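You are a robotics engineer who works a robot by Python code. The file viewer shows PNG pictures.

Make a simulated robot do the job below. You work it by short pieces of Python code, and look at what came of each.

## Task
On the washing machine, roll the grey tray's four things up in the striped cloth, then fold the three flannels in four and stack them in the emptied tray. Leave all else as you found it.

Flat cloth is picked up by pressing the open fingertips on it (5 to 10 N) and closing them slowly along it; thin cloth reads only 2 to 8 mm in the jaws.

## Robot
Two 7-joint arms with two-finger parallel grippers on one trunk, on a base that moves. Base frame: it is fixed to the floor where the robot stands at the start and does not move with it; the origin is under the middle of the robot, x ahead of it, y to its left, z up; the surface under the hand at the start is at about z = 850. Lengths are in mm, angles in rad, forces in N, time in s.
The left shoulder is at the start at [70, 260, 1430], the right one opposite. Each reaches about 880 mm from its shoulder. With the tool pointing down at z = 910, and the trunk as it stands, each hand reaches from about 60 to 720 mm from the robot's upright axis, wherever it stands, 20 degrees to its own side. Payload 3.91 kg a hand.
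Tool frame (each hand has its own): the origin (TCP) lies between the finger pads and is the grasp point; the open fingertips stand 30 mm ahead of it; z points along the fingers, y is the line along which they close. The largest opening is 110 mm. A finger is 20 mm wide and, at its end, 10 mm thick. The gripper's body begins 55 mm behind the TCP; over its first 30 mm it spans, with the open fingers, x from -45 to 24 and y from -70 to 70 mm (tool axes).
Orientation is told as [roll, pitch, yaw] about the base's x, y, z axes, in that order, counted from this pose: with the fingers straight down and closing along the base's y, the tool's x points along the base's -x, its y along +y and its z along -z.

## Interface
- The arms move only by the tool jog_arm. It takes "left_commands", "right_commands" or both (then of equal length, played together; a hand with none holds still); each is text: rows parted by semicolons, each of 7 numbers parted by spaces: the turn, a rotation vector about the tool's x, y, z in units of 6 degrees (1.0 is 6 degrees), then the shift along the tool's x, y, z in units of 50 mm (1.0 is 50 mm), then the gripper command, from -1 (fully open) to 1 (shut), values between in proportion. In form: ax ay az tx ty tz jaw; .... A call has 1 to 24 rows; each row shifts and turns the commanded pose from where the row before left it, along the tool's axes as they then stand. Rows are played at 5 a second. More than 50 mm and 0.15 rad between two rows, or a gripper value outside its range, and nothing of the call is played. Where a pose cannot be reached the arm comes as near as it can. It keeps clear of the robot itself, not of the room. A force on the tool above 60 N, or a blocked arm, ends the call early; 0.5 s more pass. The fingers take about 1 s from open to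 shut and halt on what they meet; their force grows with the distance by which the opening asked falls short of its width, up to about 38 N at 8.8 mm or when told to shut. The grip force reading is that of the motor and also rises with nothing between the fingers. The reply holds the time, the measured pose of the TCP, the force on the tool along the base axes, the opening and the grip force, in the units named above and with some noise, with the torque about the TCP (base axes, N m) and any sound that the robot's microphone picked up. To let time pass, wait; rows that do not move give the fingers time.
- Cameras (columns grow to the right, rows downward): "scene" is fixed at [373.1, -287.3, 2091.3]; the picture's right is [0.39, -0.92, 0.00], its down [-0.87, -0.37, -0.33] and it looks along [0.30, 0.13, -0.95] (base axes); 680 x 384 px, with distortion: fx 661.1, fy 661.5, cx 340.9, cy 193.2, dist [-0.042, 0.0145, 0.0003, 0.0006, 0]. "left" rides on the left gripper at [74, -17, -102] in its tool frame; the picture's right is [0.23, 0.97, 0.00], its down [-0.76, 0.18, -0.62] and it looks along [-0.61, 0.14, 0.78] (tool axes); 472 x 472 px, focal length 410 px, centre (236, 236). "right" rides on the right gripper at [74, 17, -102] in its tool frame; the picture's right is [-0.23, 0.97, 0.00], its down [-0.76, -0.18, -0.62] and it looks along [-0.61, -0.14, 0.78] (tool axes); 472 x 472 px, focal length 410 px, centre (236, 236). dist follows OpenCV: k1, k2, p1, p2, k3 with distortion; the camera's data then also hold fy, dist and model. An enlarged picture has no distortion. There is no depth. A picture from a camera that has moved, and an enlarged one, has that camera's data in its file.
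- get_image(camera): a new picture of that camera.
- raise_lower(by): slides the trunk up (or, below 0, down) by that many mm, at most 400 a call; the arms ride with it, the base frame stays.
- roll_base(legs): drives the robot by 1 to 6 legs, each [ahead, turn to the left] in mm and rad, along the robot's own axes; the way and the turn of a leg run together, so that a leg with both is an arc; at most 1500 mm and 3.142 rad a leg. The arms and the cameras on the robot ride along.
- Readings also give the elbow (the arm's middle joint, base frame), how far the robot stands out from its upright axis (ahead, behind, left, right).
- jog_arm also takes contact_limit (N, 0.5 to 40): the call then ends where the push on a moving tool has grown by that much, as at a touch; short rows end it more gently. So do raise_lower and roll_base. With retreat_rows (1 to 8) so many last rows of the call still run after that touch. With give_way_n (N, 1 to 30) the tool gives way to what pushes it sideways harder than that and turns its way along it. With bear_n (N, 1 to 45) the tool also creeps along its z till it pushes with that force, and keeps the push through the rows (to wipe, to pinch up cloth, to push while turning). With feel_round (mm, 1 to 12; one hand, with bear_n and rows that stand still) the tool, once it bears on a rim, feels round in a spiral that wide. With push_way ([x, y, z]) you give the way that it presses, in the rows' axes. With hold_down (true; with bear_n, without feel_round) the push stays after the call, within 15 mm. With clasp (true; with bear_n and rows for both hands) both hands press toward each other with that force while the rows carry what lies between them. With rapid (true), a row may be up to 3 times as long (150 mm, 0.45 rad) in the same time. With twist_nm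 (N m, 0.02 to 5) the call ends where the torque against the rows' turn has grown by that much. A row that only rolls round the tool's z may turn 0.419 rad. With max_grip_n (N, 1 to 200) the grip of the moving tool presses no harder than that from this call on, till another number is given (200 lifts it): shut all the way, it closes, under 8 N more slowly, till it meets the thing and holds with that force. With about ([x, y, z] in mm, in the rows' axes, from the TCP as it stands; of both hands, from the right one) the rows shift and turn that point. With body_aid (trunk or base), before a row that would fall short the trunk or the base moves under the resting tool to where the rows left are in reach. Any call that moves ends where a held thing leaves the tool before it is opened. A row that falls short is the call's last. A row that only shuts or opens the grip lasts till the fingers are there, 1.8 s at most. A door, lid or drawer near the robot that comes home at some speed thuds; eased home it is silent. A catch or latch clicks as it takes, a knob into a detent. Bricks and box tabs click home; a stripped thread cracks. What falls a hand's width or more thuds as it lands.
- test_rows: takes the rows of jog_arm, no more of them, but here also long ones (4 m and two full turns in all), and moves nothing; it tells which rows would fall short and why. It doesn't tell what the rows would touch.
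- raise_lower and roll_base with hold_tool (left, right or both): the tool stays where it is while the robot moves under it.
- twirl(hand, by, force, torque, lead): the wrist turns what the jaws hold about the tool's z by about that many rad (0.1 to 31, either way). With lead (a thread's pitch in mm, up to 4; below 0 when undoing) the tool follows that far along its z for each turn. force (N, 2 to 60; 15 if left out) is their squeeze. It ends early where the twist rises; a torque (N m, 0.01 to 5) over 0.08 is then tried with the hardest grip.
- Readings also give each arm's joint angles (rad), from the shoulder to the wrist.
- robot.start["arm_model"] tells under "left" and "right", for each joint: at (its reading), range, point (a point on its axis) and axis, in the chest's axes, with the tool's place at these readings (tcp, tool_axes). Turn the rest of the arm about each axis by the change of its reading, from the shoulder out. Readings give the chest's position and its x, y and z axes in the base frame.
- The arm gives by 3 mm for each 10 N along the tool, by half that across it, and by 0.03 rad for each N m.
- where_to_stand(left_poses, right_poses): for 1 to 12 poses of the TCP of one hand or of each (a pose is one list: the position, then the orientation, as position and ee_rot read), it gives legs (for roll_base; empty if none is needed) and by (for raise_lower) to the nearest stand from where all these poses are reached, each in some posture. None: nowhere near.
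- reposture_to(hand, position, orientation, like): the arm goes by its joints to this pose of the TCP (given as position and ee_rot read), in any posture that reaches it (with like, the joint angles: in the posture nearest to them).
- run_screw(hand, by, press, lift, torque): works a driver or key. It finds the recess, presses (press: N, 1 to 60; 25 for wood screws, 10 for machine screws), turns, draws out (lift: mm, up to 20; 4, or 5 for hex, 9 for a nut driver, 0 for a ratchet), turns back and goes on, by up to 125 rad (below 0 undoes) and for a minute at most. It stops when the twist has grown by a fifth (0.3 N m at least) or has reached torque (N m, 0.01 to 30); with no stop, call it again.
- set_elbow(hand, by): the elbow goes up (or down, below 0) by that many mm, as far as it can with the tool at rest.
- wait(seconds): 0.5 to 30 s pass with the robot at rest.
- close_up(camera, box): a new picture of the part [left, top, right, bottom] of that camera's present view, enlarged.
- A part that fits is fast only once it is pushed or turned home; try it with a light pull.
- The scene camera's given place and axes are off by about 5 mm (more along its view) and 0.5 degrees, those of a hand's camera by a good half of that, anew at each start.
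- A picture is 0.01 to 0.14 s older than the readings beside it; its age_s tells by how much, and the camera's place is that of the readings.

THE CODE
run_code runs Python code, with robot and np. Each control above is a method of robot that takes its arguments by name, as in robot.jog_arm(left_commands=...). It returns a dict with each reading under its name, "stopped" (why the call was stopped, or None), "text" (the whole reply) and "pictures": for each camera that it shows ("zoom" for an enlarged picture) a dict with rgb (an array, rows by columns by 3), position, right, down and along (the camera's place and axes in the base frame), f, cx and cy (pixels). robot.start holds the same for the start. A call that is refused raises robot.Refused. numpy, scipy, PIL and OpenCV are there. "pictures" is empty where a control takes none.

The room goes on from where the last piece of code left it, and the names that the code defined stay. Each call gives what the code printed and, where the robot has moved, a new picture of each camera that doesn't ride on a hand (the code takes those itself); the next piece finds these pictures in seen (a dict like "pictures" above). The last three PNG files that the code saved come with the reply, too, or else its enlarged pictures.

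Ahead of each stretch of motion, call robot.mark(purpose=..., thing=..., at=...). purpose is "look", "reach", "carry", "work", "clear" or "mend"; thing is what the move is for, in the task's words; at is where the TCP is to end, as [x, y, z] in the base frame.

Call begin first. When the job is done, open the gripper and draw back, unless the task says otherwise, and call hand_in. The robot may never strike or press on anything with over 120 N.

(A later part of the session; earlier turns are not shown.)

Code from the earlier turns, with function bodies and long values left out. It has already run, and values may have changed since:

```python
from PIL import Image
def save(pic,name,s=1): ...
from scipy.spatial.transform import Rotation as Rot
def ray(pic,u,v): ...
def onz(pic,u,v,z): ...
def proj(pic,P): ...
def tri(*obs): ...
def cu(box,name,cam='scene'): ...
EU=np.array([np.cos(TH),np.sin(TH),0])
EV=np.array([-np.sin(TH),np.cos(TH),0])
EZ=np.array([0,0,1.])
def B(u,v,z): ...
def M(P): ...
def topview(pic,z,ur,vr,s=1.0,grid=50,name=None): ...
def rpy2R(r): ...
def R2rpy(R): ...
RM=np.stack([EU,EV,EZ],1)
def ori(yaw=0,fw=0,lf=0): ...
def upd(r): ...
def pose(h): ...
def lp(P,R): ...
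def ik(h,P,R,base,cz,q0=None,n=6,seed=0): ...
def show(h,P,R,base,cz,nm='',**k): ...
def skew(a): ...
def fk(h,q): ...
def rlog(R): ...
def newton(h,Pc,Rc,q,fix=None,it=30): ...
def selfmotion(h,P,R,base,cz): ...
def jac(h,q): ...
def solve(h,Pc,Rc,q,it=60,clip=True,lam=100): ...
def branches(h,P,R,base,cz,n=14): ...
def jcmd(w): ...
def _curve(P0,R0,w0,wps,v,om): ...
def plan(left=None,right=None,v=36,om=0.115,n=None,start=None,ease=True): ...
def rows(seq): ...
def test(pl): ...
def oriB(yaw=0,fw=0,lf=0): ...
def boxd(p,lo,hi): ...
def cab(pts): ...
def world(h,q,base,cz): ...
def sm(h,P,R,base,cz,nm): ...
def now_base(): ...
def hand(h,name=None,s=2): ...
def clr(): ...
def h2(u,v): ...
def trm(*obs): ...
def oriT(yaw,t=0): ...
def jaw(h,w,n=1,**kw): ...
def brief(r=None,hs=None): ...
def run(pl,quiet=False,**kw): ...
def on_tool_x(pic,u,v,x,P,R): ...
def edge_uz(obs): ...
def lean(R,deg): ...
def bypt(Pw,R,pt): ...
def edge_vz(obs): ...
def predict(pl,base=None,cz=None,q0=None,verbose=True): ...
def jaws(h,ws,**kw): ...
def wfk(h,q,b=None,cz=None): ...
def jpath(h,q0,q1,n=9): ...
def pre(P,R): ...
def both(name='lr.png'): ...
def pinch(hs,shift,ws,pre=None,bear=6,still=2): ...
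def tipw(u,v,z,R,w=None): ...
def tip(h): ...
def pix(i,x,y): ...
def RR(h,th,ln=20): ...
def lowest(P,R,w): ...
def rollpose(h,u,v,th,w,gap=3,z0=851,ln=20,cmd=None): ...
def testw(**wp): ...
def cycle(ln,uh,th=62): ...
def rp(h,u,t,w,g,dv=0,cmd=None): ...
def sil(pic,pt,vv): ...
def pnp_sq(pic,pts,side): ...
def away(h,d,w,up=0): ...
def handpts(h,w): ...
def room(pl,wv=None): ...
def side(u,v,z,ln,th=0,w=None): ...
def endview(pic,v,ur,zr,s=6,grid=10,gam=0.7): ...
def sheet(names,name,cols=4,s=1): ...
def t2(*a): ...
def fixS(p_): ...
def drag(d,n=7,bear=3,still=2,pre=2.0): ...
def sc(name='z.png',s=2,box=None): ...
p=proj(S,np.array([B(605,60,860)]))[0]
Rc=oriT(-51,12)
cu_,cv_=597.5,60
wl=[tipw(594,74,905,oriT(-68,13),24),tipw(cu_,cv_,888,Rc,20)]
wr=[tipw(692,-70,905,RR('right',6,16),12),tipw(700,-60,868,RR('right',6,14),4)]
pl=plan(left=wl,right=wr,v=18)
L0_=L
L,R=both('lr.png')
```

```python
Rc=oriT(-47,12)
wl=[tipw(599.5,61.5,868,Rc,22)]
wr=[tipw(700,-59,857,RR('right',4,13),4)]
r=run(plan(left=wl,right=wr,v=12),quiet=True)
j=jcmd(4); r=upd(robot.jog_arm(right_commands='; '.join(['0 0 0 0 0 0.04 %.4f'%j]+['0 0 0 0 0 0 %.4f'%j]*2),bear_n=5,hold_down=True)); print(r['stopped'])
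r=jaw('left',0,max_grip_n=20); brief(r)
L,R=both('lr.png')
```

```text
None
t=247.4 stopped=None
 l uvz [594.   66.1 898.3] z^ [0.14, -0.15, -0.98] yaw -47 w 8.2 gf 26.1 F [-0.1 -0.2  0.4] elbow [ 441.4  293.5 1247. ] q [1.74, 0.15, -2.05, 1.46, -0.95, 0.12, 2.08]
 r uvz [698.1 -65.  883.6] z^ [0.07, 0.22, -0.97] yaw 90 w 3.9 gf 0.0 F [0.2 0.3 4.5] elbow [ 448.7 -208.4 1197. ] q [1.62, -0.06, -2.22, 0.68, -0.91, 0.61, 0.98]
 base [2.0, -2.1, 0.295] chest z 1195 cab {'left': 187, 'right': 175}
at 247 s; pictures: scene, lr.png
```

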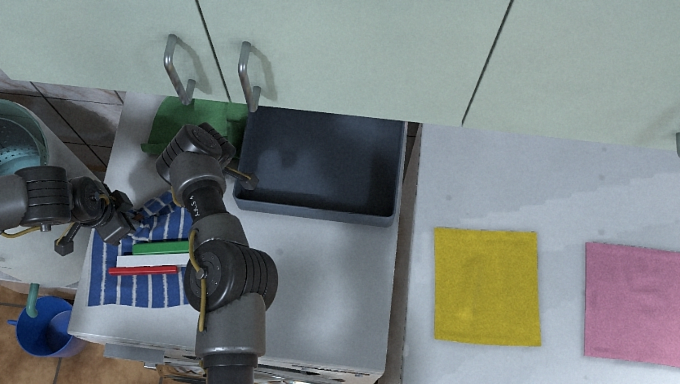

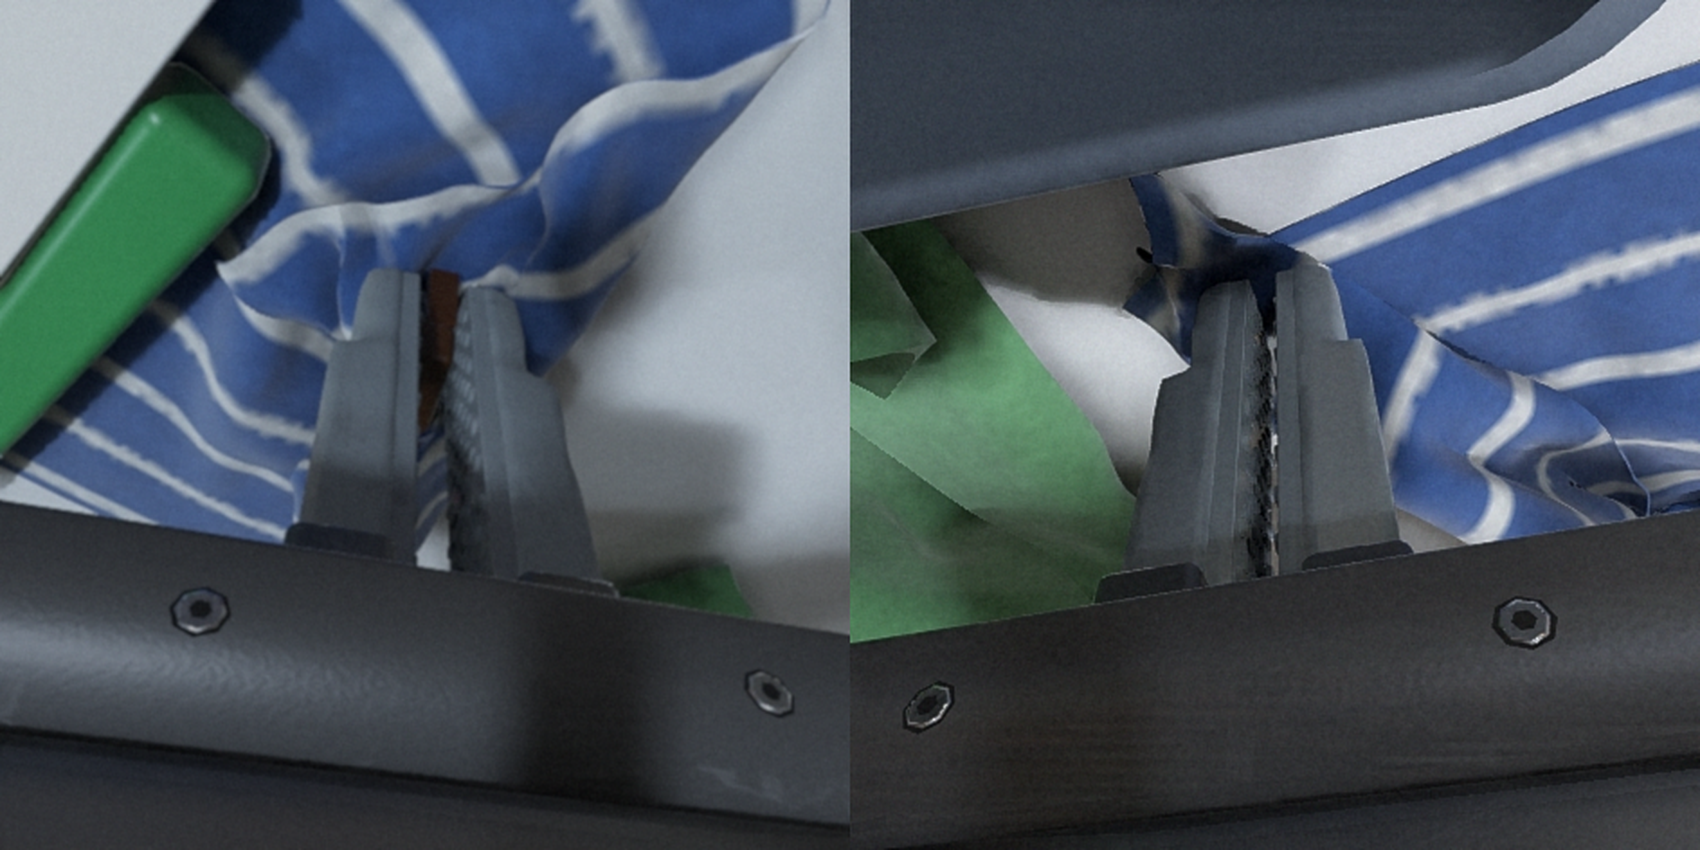

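```python
P,R_=pose('left'); dd=-0.68*EU+0.733*EV
wl=[(P+dd*45+14*EZ,R_,0)]
robot.mark(purpose='mend',thing='comb',at=(P+dd*120+40*EZ).tolist())
r=run(plan(left=wl,v=8),contact_limit=7)
L,R=both('lr.png')
z3=sc('z3.png',2,[int(p[0]-57),int(p[1]-32),int(p[0]+57),int(p[1]+32)])
```

```text
>> right_still pressing with: 5
t=249.8 stopped=None
 l uvz [564.   98.8 911.5] z^ [0.14, -0.15, -0.98] yaw -47 w 8.2 gf 25.9 F [ 1.3 -1.8 -0.6] elbow [ 433.4  337.5 1260. ] q [1.78, 0.26, -2.03, 1.66, -0.98, 0.06, 2.13]
 r uvz [697.7 -63.7 883.6] z^ [0.07, 0.23, -0.97] yaw 90 w 4.3 gf 0.0 F [-1.3  1.3  5.1] elbow [ 448.7 -208.4 1197. ] q [1.62, -0.06, -2.21, 0.68, -0.91, 0.61, 0.98]
 base [2.0, -2.1, 0.295] chest z 1196 cab {'left': 194, 'right': 175}
at 251 s; pictures: scene, lr.png, z3.png
```

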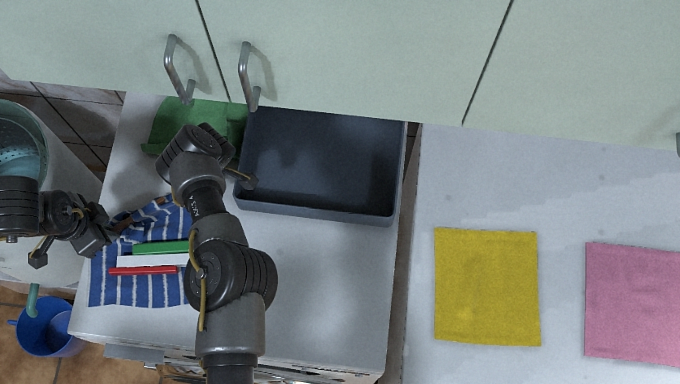

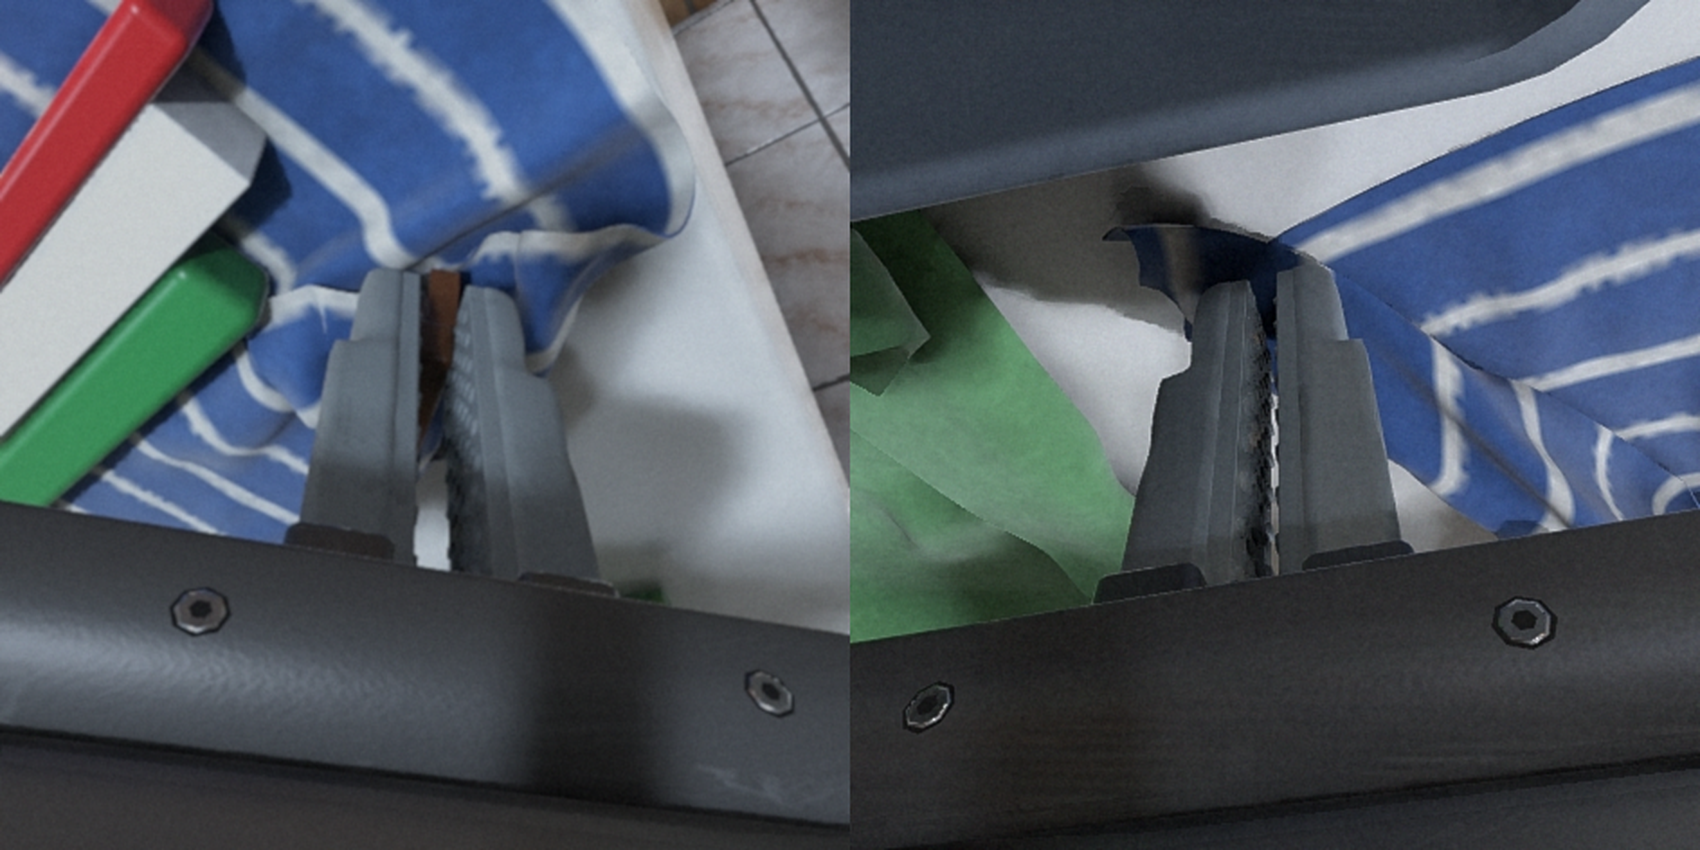

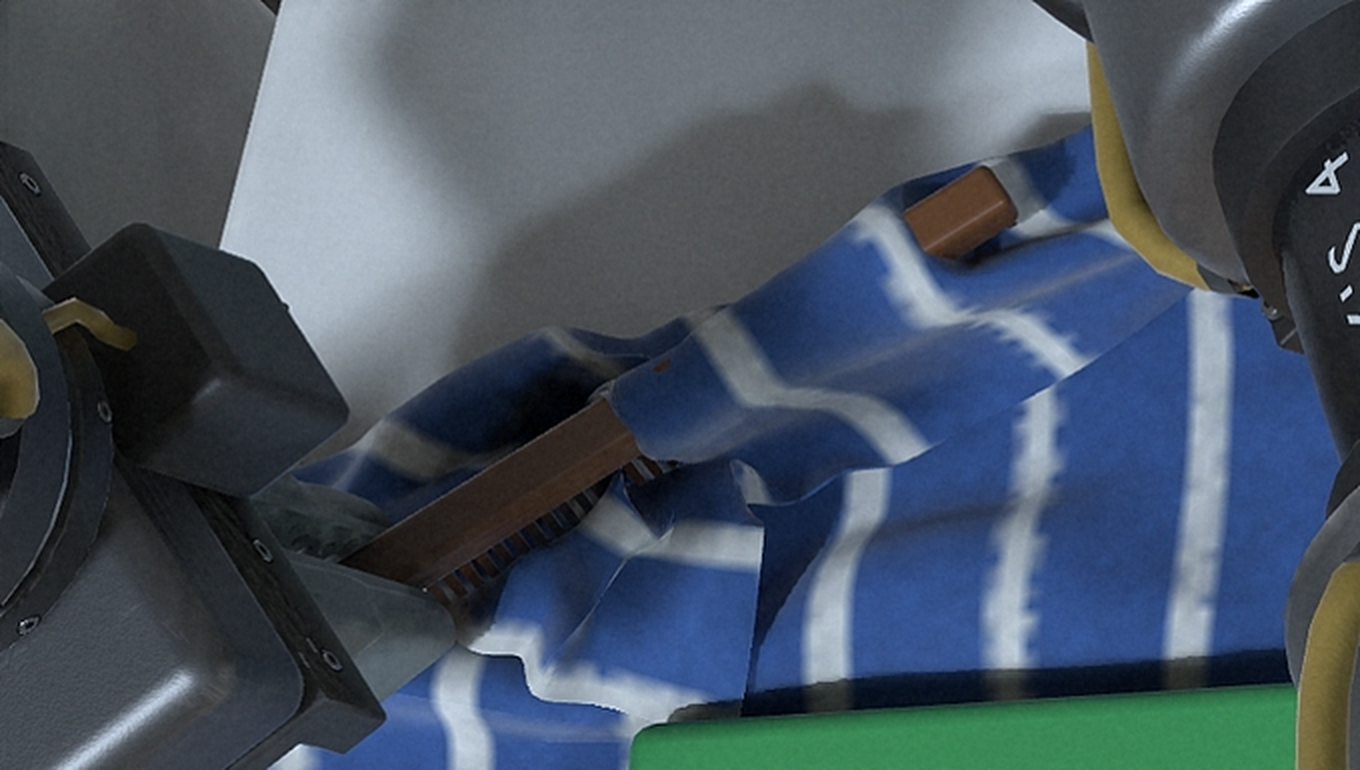

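```python
P,R_=pose('left')
wl=[(P+dd*95+10*EZ,R_,0)]
r=run(plan(left=wl,v=8),contact_limit=7)
L,R=both('lr.png')
Z=sc()
```

```text
>> right_still pressing with: 5
t=255.5 stopped=None
 l uvz [498.9 168.8 922.2] z^ [0.14, -0.15, -0.98] yaw -47 w 8.2 gf 26.3 F [ 0.4 -0.4  0.1] elbow [ 404.6  417.7 1273. ] q [1.83, 0.49, -2.04, 2.0, -1.0, -0.06, 2.21]
 r uvz [697.9 -64.1 883.6] z^ [0.07, 0.22, -0.97] yaw 90 w 3.9 gf 0.3 F [-0.3  0.2  4.2] elbow [ 448.9 -207.5 1197. ] q [1.62, -0.06, -2.22, 0.68, -0.9, 0.61, 0.98]
 base [2.1, -2.1, 0.295] chest z 1199 cab {'left': 246, 'right': 175}
at 256 s; pictures: scene, lr.png, z.png
```

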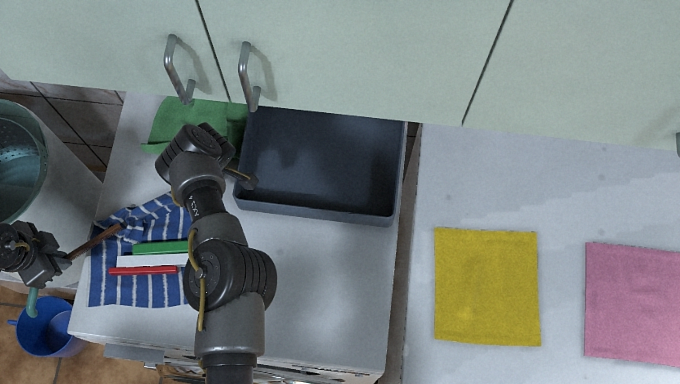

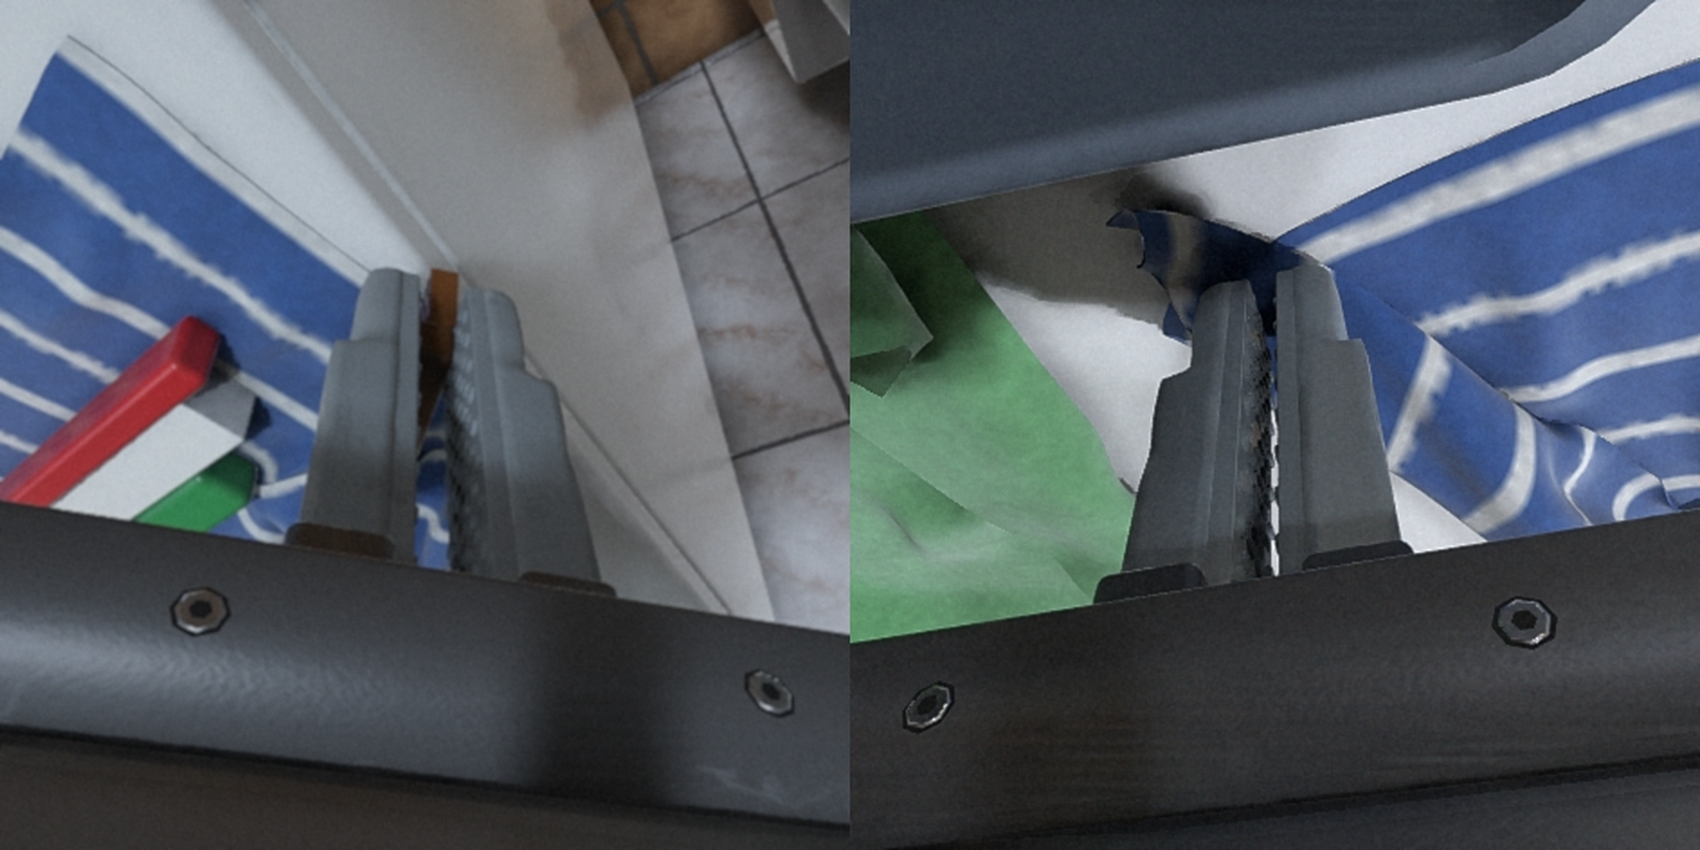

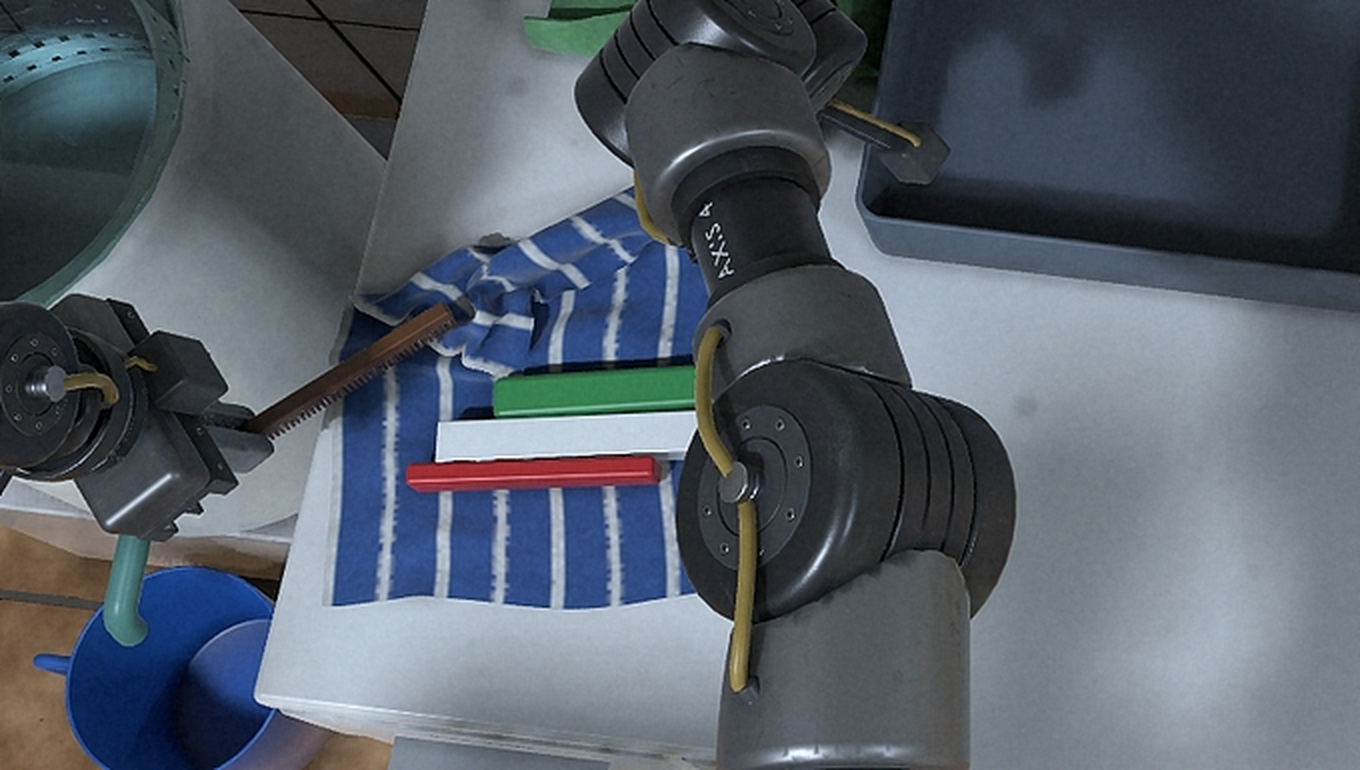

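```python
for z_ in (872,875,878):
    a=topview(L0_,z_,(480,560),(-60,110),4,10); b=topview(L,z_,(480,560),(-60,110),4,10); c=topview(Z,z_,(480,560),(-60,110),4,10)
    if z_==872: T=[]
    T.append(np.vstack([a,b,c]))
Image.fromarray(np.hstack(T)).save('tv.png')
z3=sc('z3.png',2,[50,215,164,279])
```

```text
at 256 s; pictures: z3.png
```

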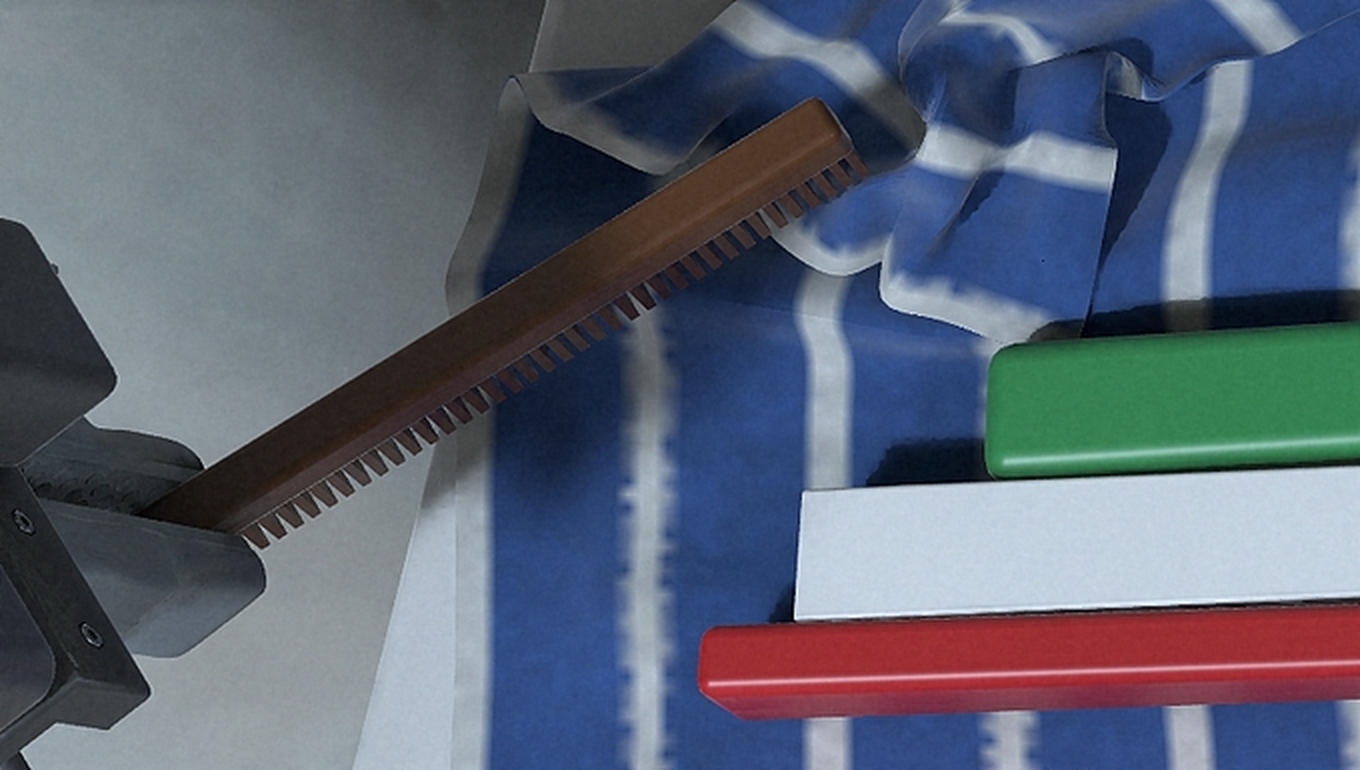

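View /tmp/tv.png

```text
The path /tmp/tv.png does not exist. Please provide a valid path.
```

```python
Image.fromarray(np.hstack(T)).save('tv.png')
P,R_=pose('left')
def onplane(pic,x,y,P0,n):
    o,d=ray(pic,x,y); return o+d*((P0-o)@n)/(d@n)
for x,y in ((833,125),(200,505)):
    Q=onplane(z3,*h2(x,y),P,R_[:,1]); print(M(Q), np.round(R_.T@(Q-P),1))
print(tip('left'))
```

```text
[584.4  76.6 889. ] [-116.1   -0.    58.5]
[509.2 157.8 898.6] [-9.9 -0.  26.2]
[503.2 164.3 892.9]
at 256 s; pictures: none, as the robot has not moved
```

```python
Image.fromarray(np.hstack(T)).save('tv9.png')
```

```text
at 256 s; pictures: none, as the robot has not moved
```

```python
import os; print(os.getcwd(), len(T), T[0].shape)
im=np.hstack([topview(L0_,875,(480,560),(-60,110),4,10),topview(L,875,(480,560),(-60,110),4,10)])
im2=np.hstack([topview(Z,875,(480,560),(-60,110),4,10),topview(z3,875,(480,560),(-60,110),4,10)])
Image.fromarray(np.vstack([im,im2])).save('a.png')
```

```text
/workdir/runs/start0 3 (960, 680, 3)
at 256 s; pictures: a.png
```

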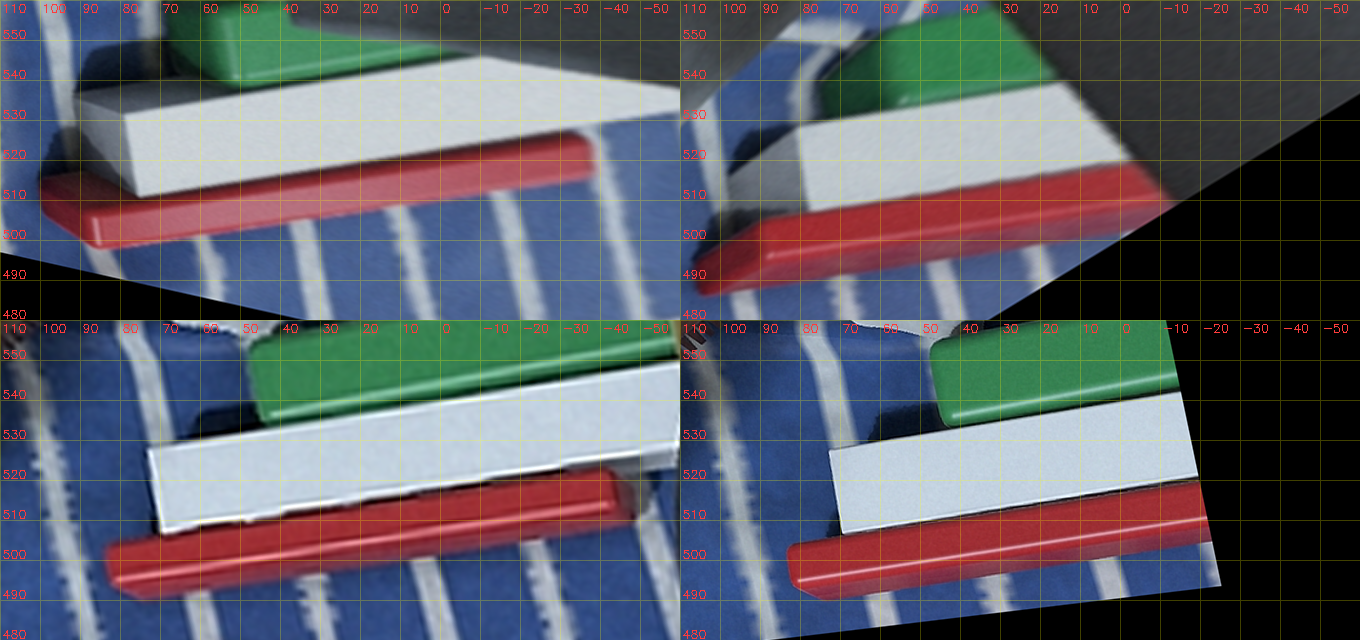

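```python
Rk=oriT(-81.3,15)
wl=[tipw(498,158,912,oriT(-53,13),0),tipw(486,118,912,oriT(-75,15),0),tipw(483,99,895,Rk,0),tipw(484,98.5,874,Rk,0)]
wr=[tipw(699,-61,870,RR('right',5,13),6),tipw(690,-72,905,RR('right',8,16),20),tipw(680,-82,925,RR('right',10,20),30),tipw(678,-85,928,RR('right',10,20),34)]
pl=plan(left=wl,right=wr,v=20); room(pl); predict(pl)
robot.mark(purpose='carry',thing='comb',at=tipw(488,98.5,865,Rk,0)[0].tolist())
r=run(pl)
L,R=both('lr.png'); z3=sc('z3.png',2,[80,240,194,304])
```

```text
room left {}
room right {('finger', 'machine'): (np.float64(2.3), 0.0)}
pred left min cab 234 at 6 max err 0.2 [1.77, 0.4, -2.03, 1.94, -0.89, 0.01, 1.66] [ 422.2  383.1 1255.7]
pred right min cab 123 at 9 max err 0.1 [1.75, 0.27, -1.98, 1.23, -0.88, 0.32, 1.07] [ 443.5 -331.3 1254.3]
t=257.8 stopped=None
 l uvz [483.2 105.6 903.1] z^ [0.04, -0.25, -0.97] yaw -81 w 8.2 gf 25.5 F [ 0.4 -0.2  0.4] elbow [ 421.8  383.6 1254. ] q [1.76, 0.39, -2.02, 1.94, -0.9, 0.01, 1.66]
 r uvz [673.4 -96.4 952.4] z^ [0.16, 0.35, -0.92] yaw 90 w 33.1 gf 0.0 F [0.3 0.2 0. ] elbow [ 441.4 -330.3 1250. ] q [1.74, 0.27, -1.98, 1.22, -0.88, 0.32, 1.04]
 base [2.0, -2.1, 0.295] chest z 1198 cab {'left': 243, 'right': 125}
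at 258 s; pictures: scene, lr.png, z3.png
```

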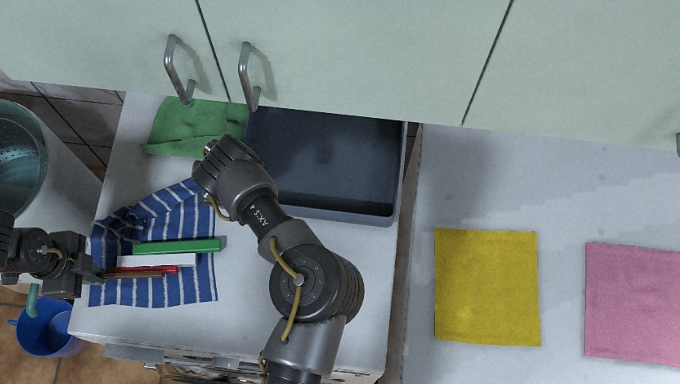

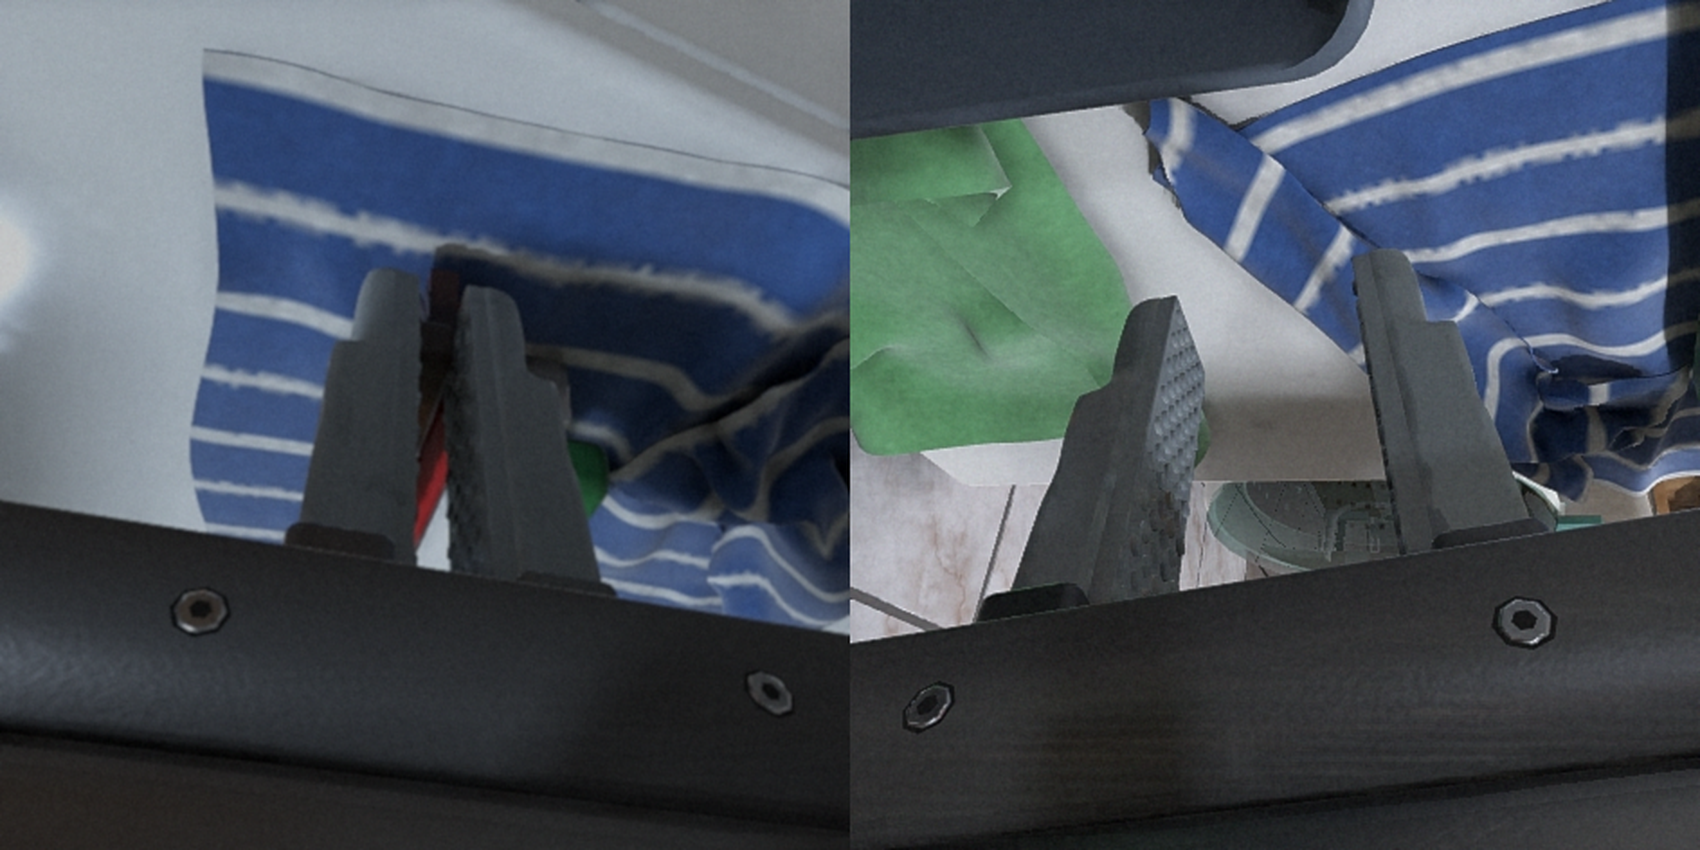

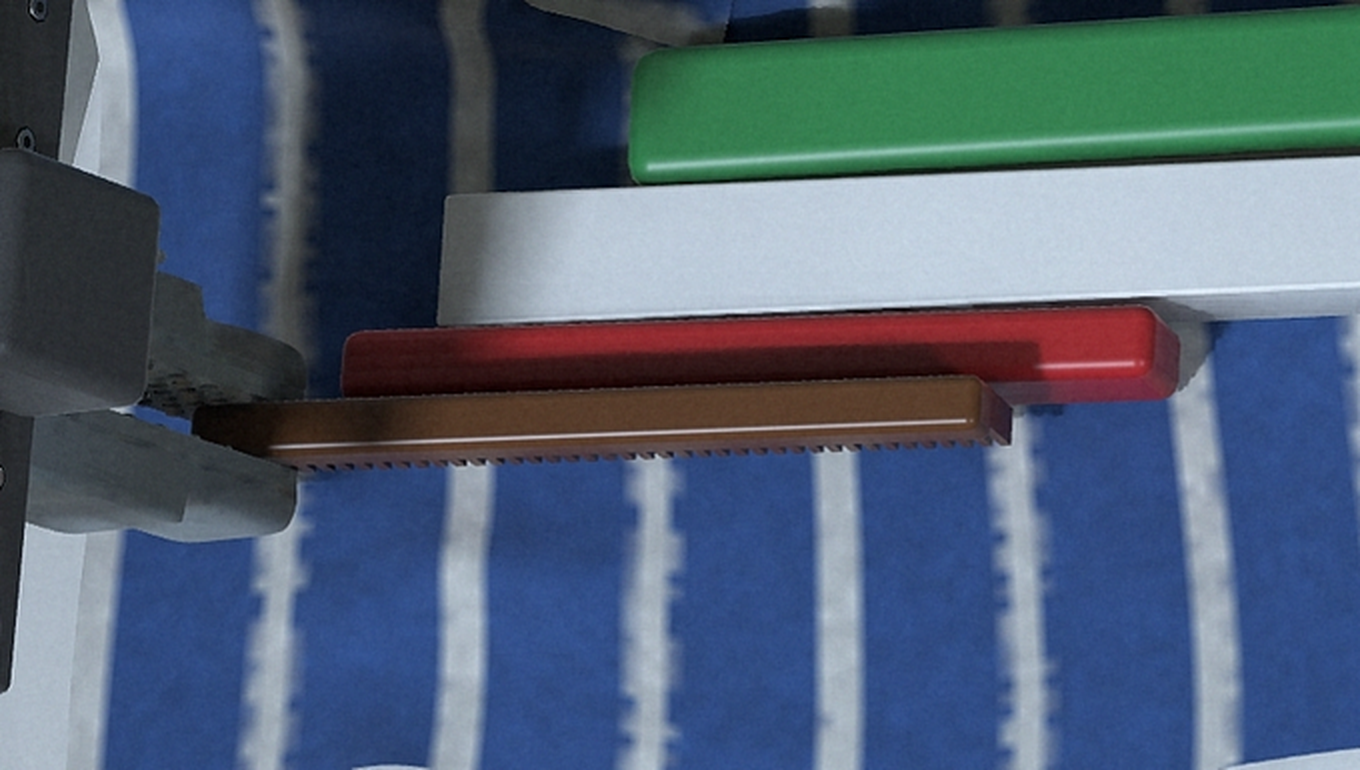

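```python
ACT=['left']
Rk2=Rot.from_rotvec(np.radians(3)*(-0.151*EU+0.988*EV)).as_matrix()@Rk
wl=[tipw(486,97.5,869,Rk2,0),tipw(488.5,97,865.5,Rk2,0)]
r=run(plan(left=wl,v=5),contact_limit=2.5)
z3=sc('z3.png',2,[80,240,194,304]); L=hand('left','l.png')
```

```text
t=259.0 stopped=None
 l uvz [488.9 105.6 894.3] z^ [-0.01, -0.26, -0.96] yaw -82 w 8.2 gf 26.4 F [ 0.1 -0.1  0.6] elbow [ 424.1  380.8 1246. ] q [1.74, 0.39, -2.03, 1.87, -0.89, 0.09, 1.61]
 base [2.0, -2.1, 0.295] chest z 1198 cab {'left': 240, 'right': 125}
at 259 s; pictures: scene, z3.png, l.png
```

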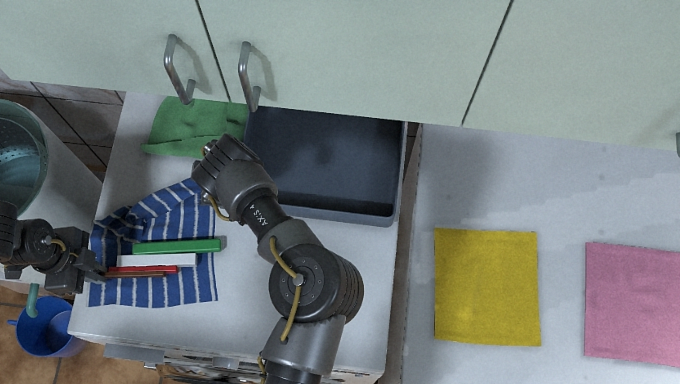

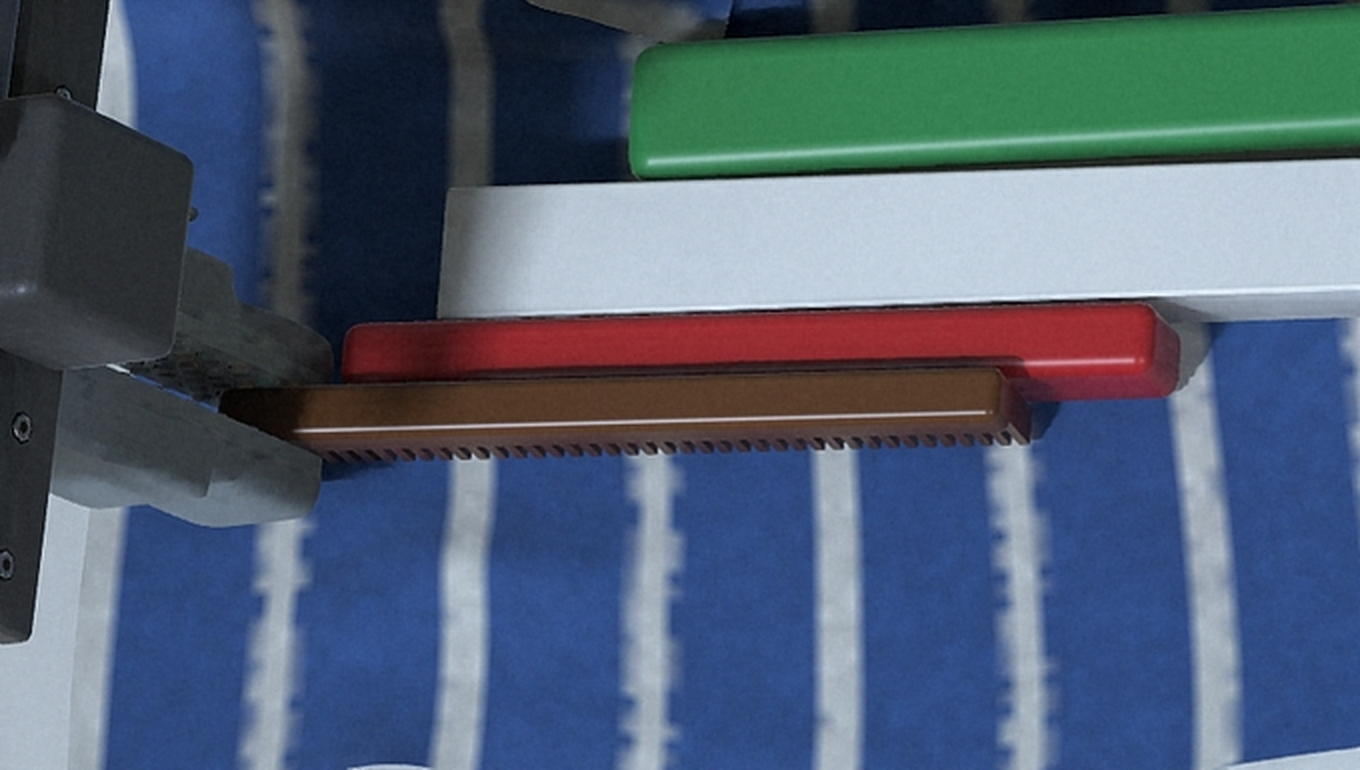

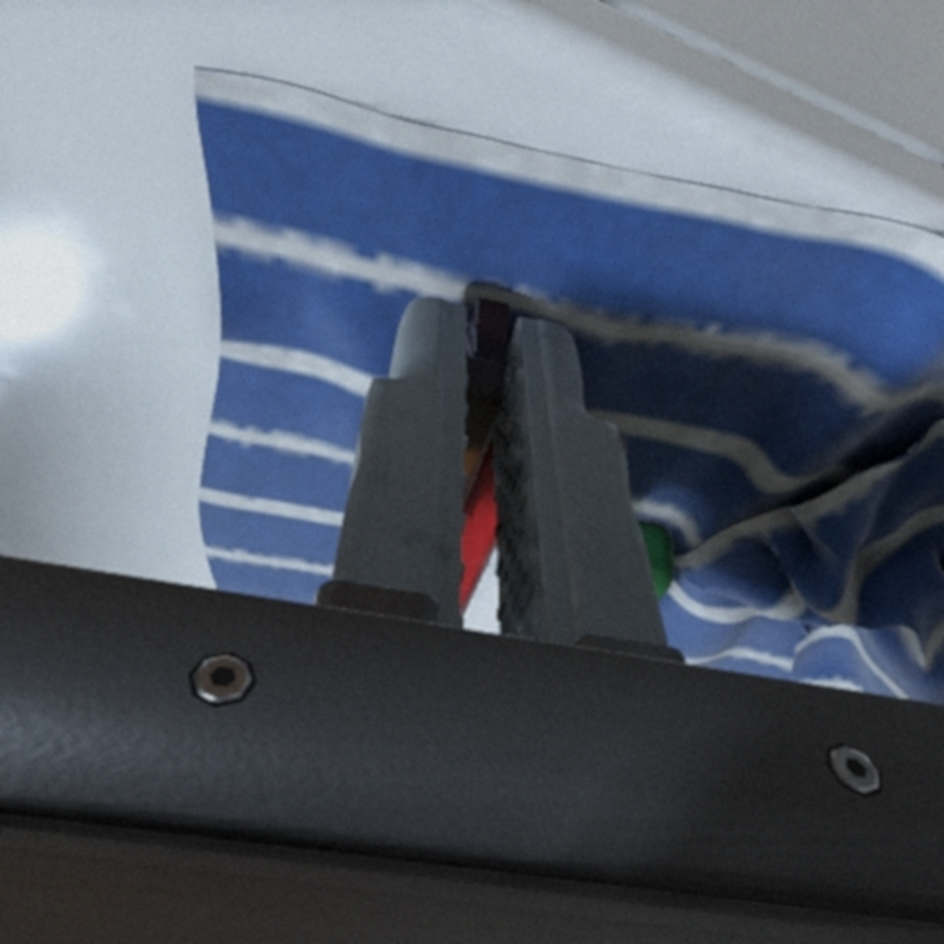

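```python
P,R_=pose('left')
r=run(plan(left=[(P-1.5*EZ,R_,14)],n=1,ease=False),quiet=True,max_grip_n=200); r=jaw('left',15)
wl=[(P+18*EZ+3*EV,R_,18),tipw(520,102,912,RR('left',0,15),28),tipw(575,95,915,RR('left',0,15),30)]
robot.mark(purpose='mend',thing='striped cloth',at=wl[-1][0].tolist())
r=run(plan(left=wl,v=22))
L=hand('left','l.png'); z3=sc('z3.png',2,[int(p[0]-57),int(p[1]-32),int(p[0]+57),int(p[1]+32)])
```

```text
t=262.0 stopped=None
 l uvz [575.  102.5 944.1] z^ [0.0, -0.26, -0.97] yaw -90 w 28.1 gf 0.0 F [ 0.1 -0.1  0.4] elbow [ 427.6  346.4 1282. ] q [1.84, 0.29, -2.07, 1.54, -0.9, 0.34, 1.32]
 base [2.0, -2.1, 0.295] chest z 1198 cab {'left': 161, 'right': 126}
at 262 s; pictures: scene, l.png, z3.png
```

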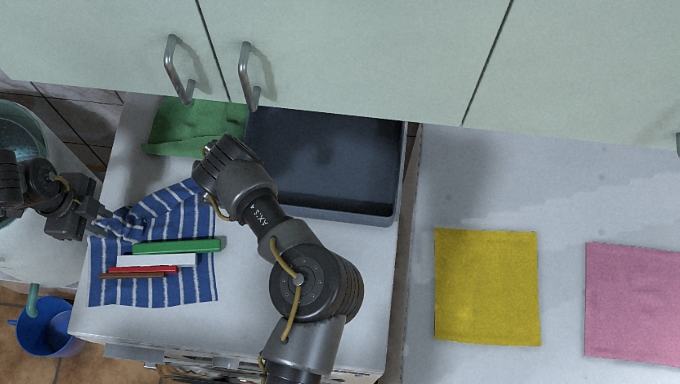

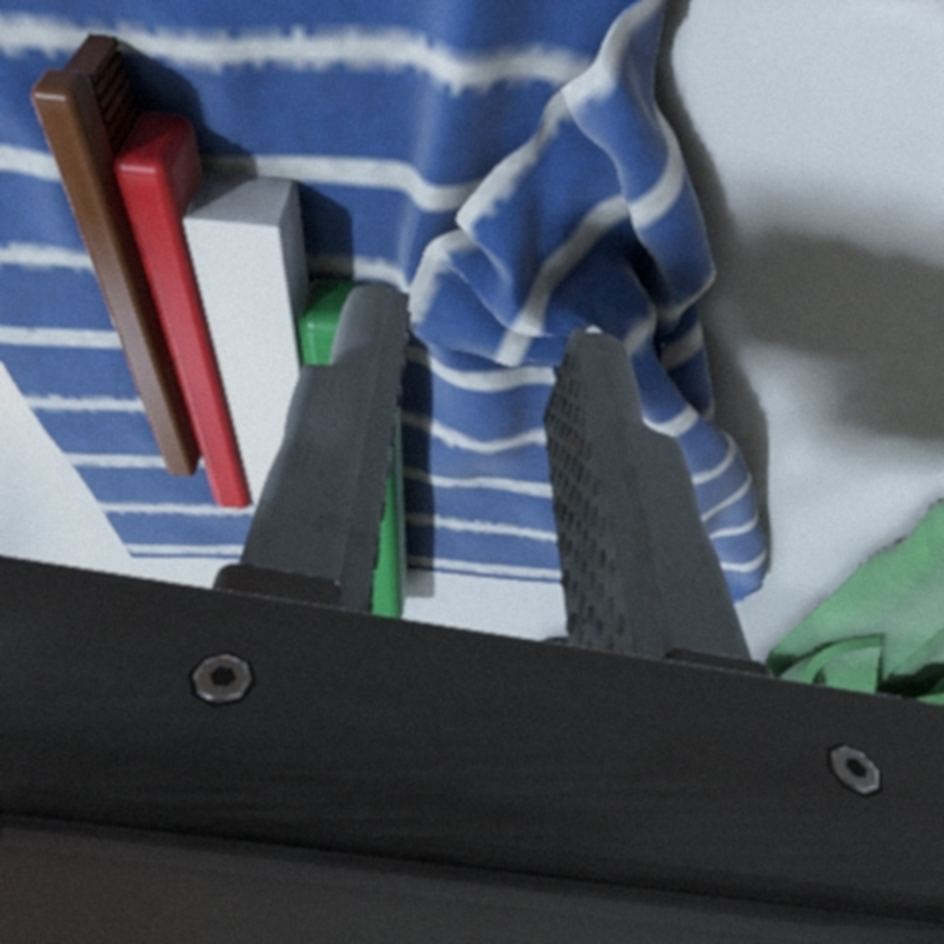

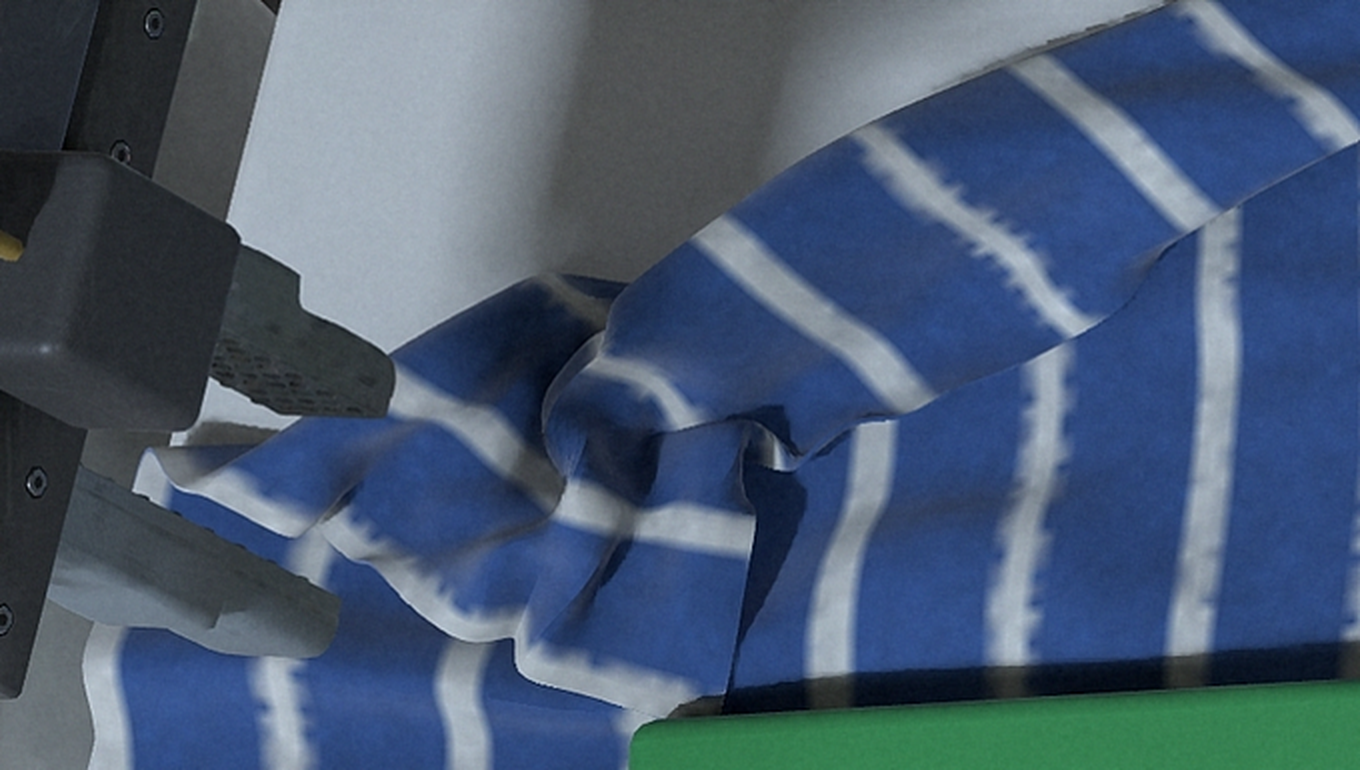

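```python
ACT=['right']
z4=sc('z4.png',2,[110,225,234,295])
a=topview(z4,868,(480,610),(-140,110),4,10); Image.fromarray(a).save('a.png')
Rq=oriT(99.5,12)
wr=[tipw(620,-92,925,oriT(96,16),40),tipw(572,-94,890,Rq,42)]
pl=plan(right=wr,v=26); room(pl); predict(pl)
robot.mark(purpose='reach',thing='green case',at=tipw(571,-94,856,Rq,42)[0].tolist())
r=run(pl)
R=hand('right','r.png')
```

```text
room right {}
pred right min cab 121 at 2 max err 0.1 [1.76, 0.28, -2.0, 1.5, -1.01, 0.3, 1.11] [ 442.2 -335.9 1254.6]
t=263.6 stopped=None
 r uvz [ 572.9 -100.3  919.8] z^ [-0.03, 0.21, -0.98] yaw 99 w 41.0 gf 0.1 F [0.1 0.1 0.2] elbow [ 439.7 -336.  1256. ] q [1.77, 0.29, -2.01, 1.51, -1.0, 0.3, 1.11]
 base [2.1, -2.1, 0.295] chest z 1197 cab {'left': 162, 'right': 163}
at 264 s; pictures: scene, z4.png, a.png, r.png
```

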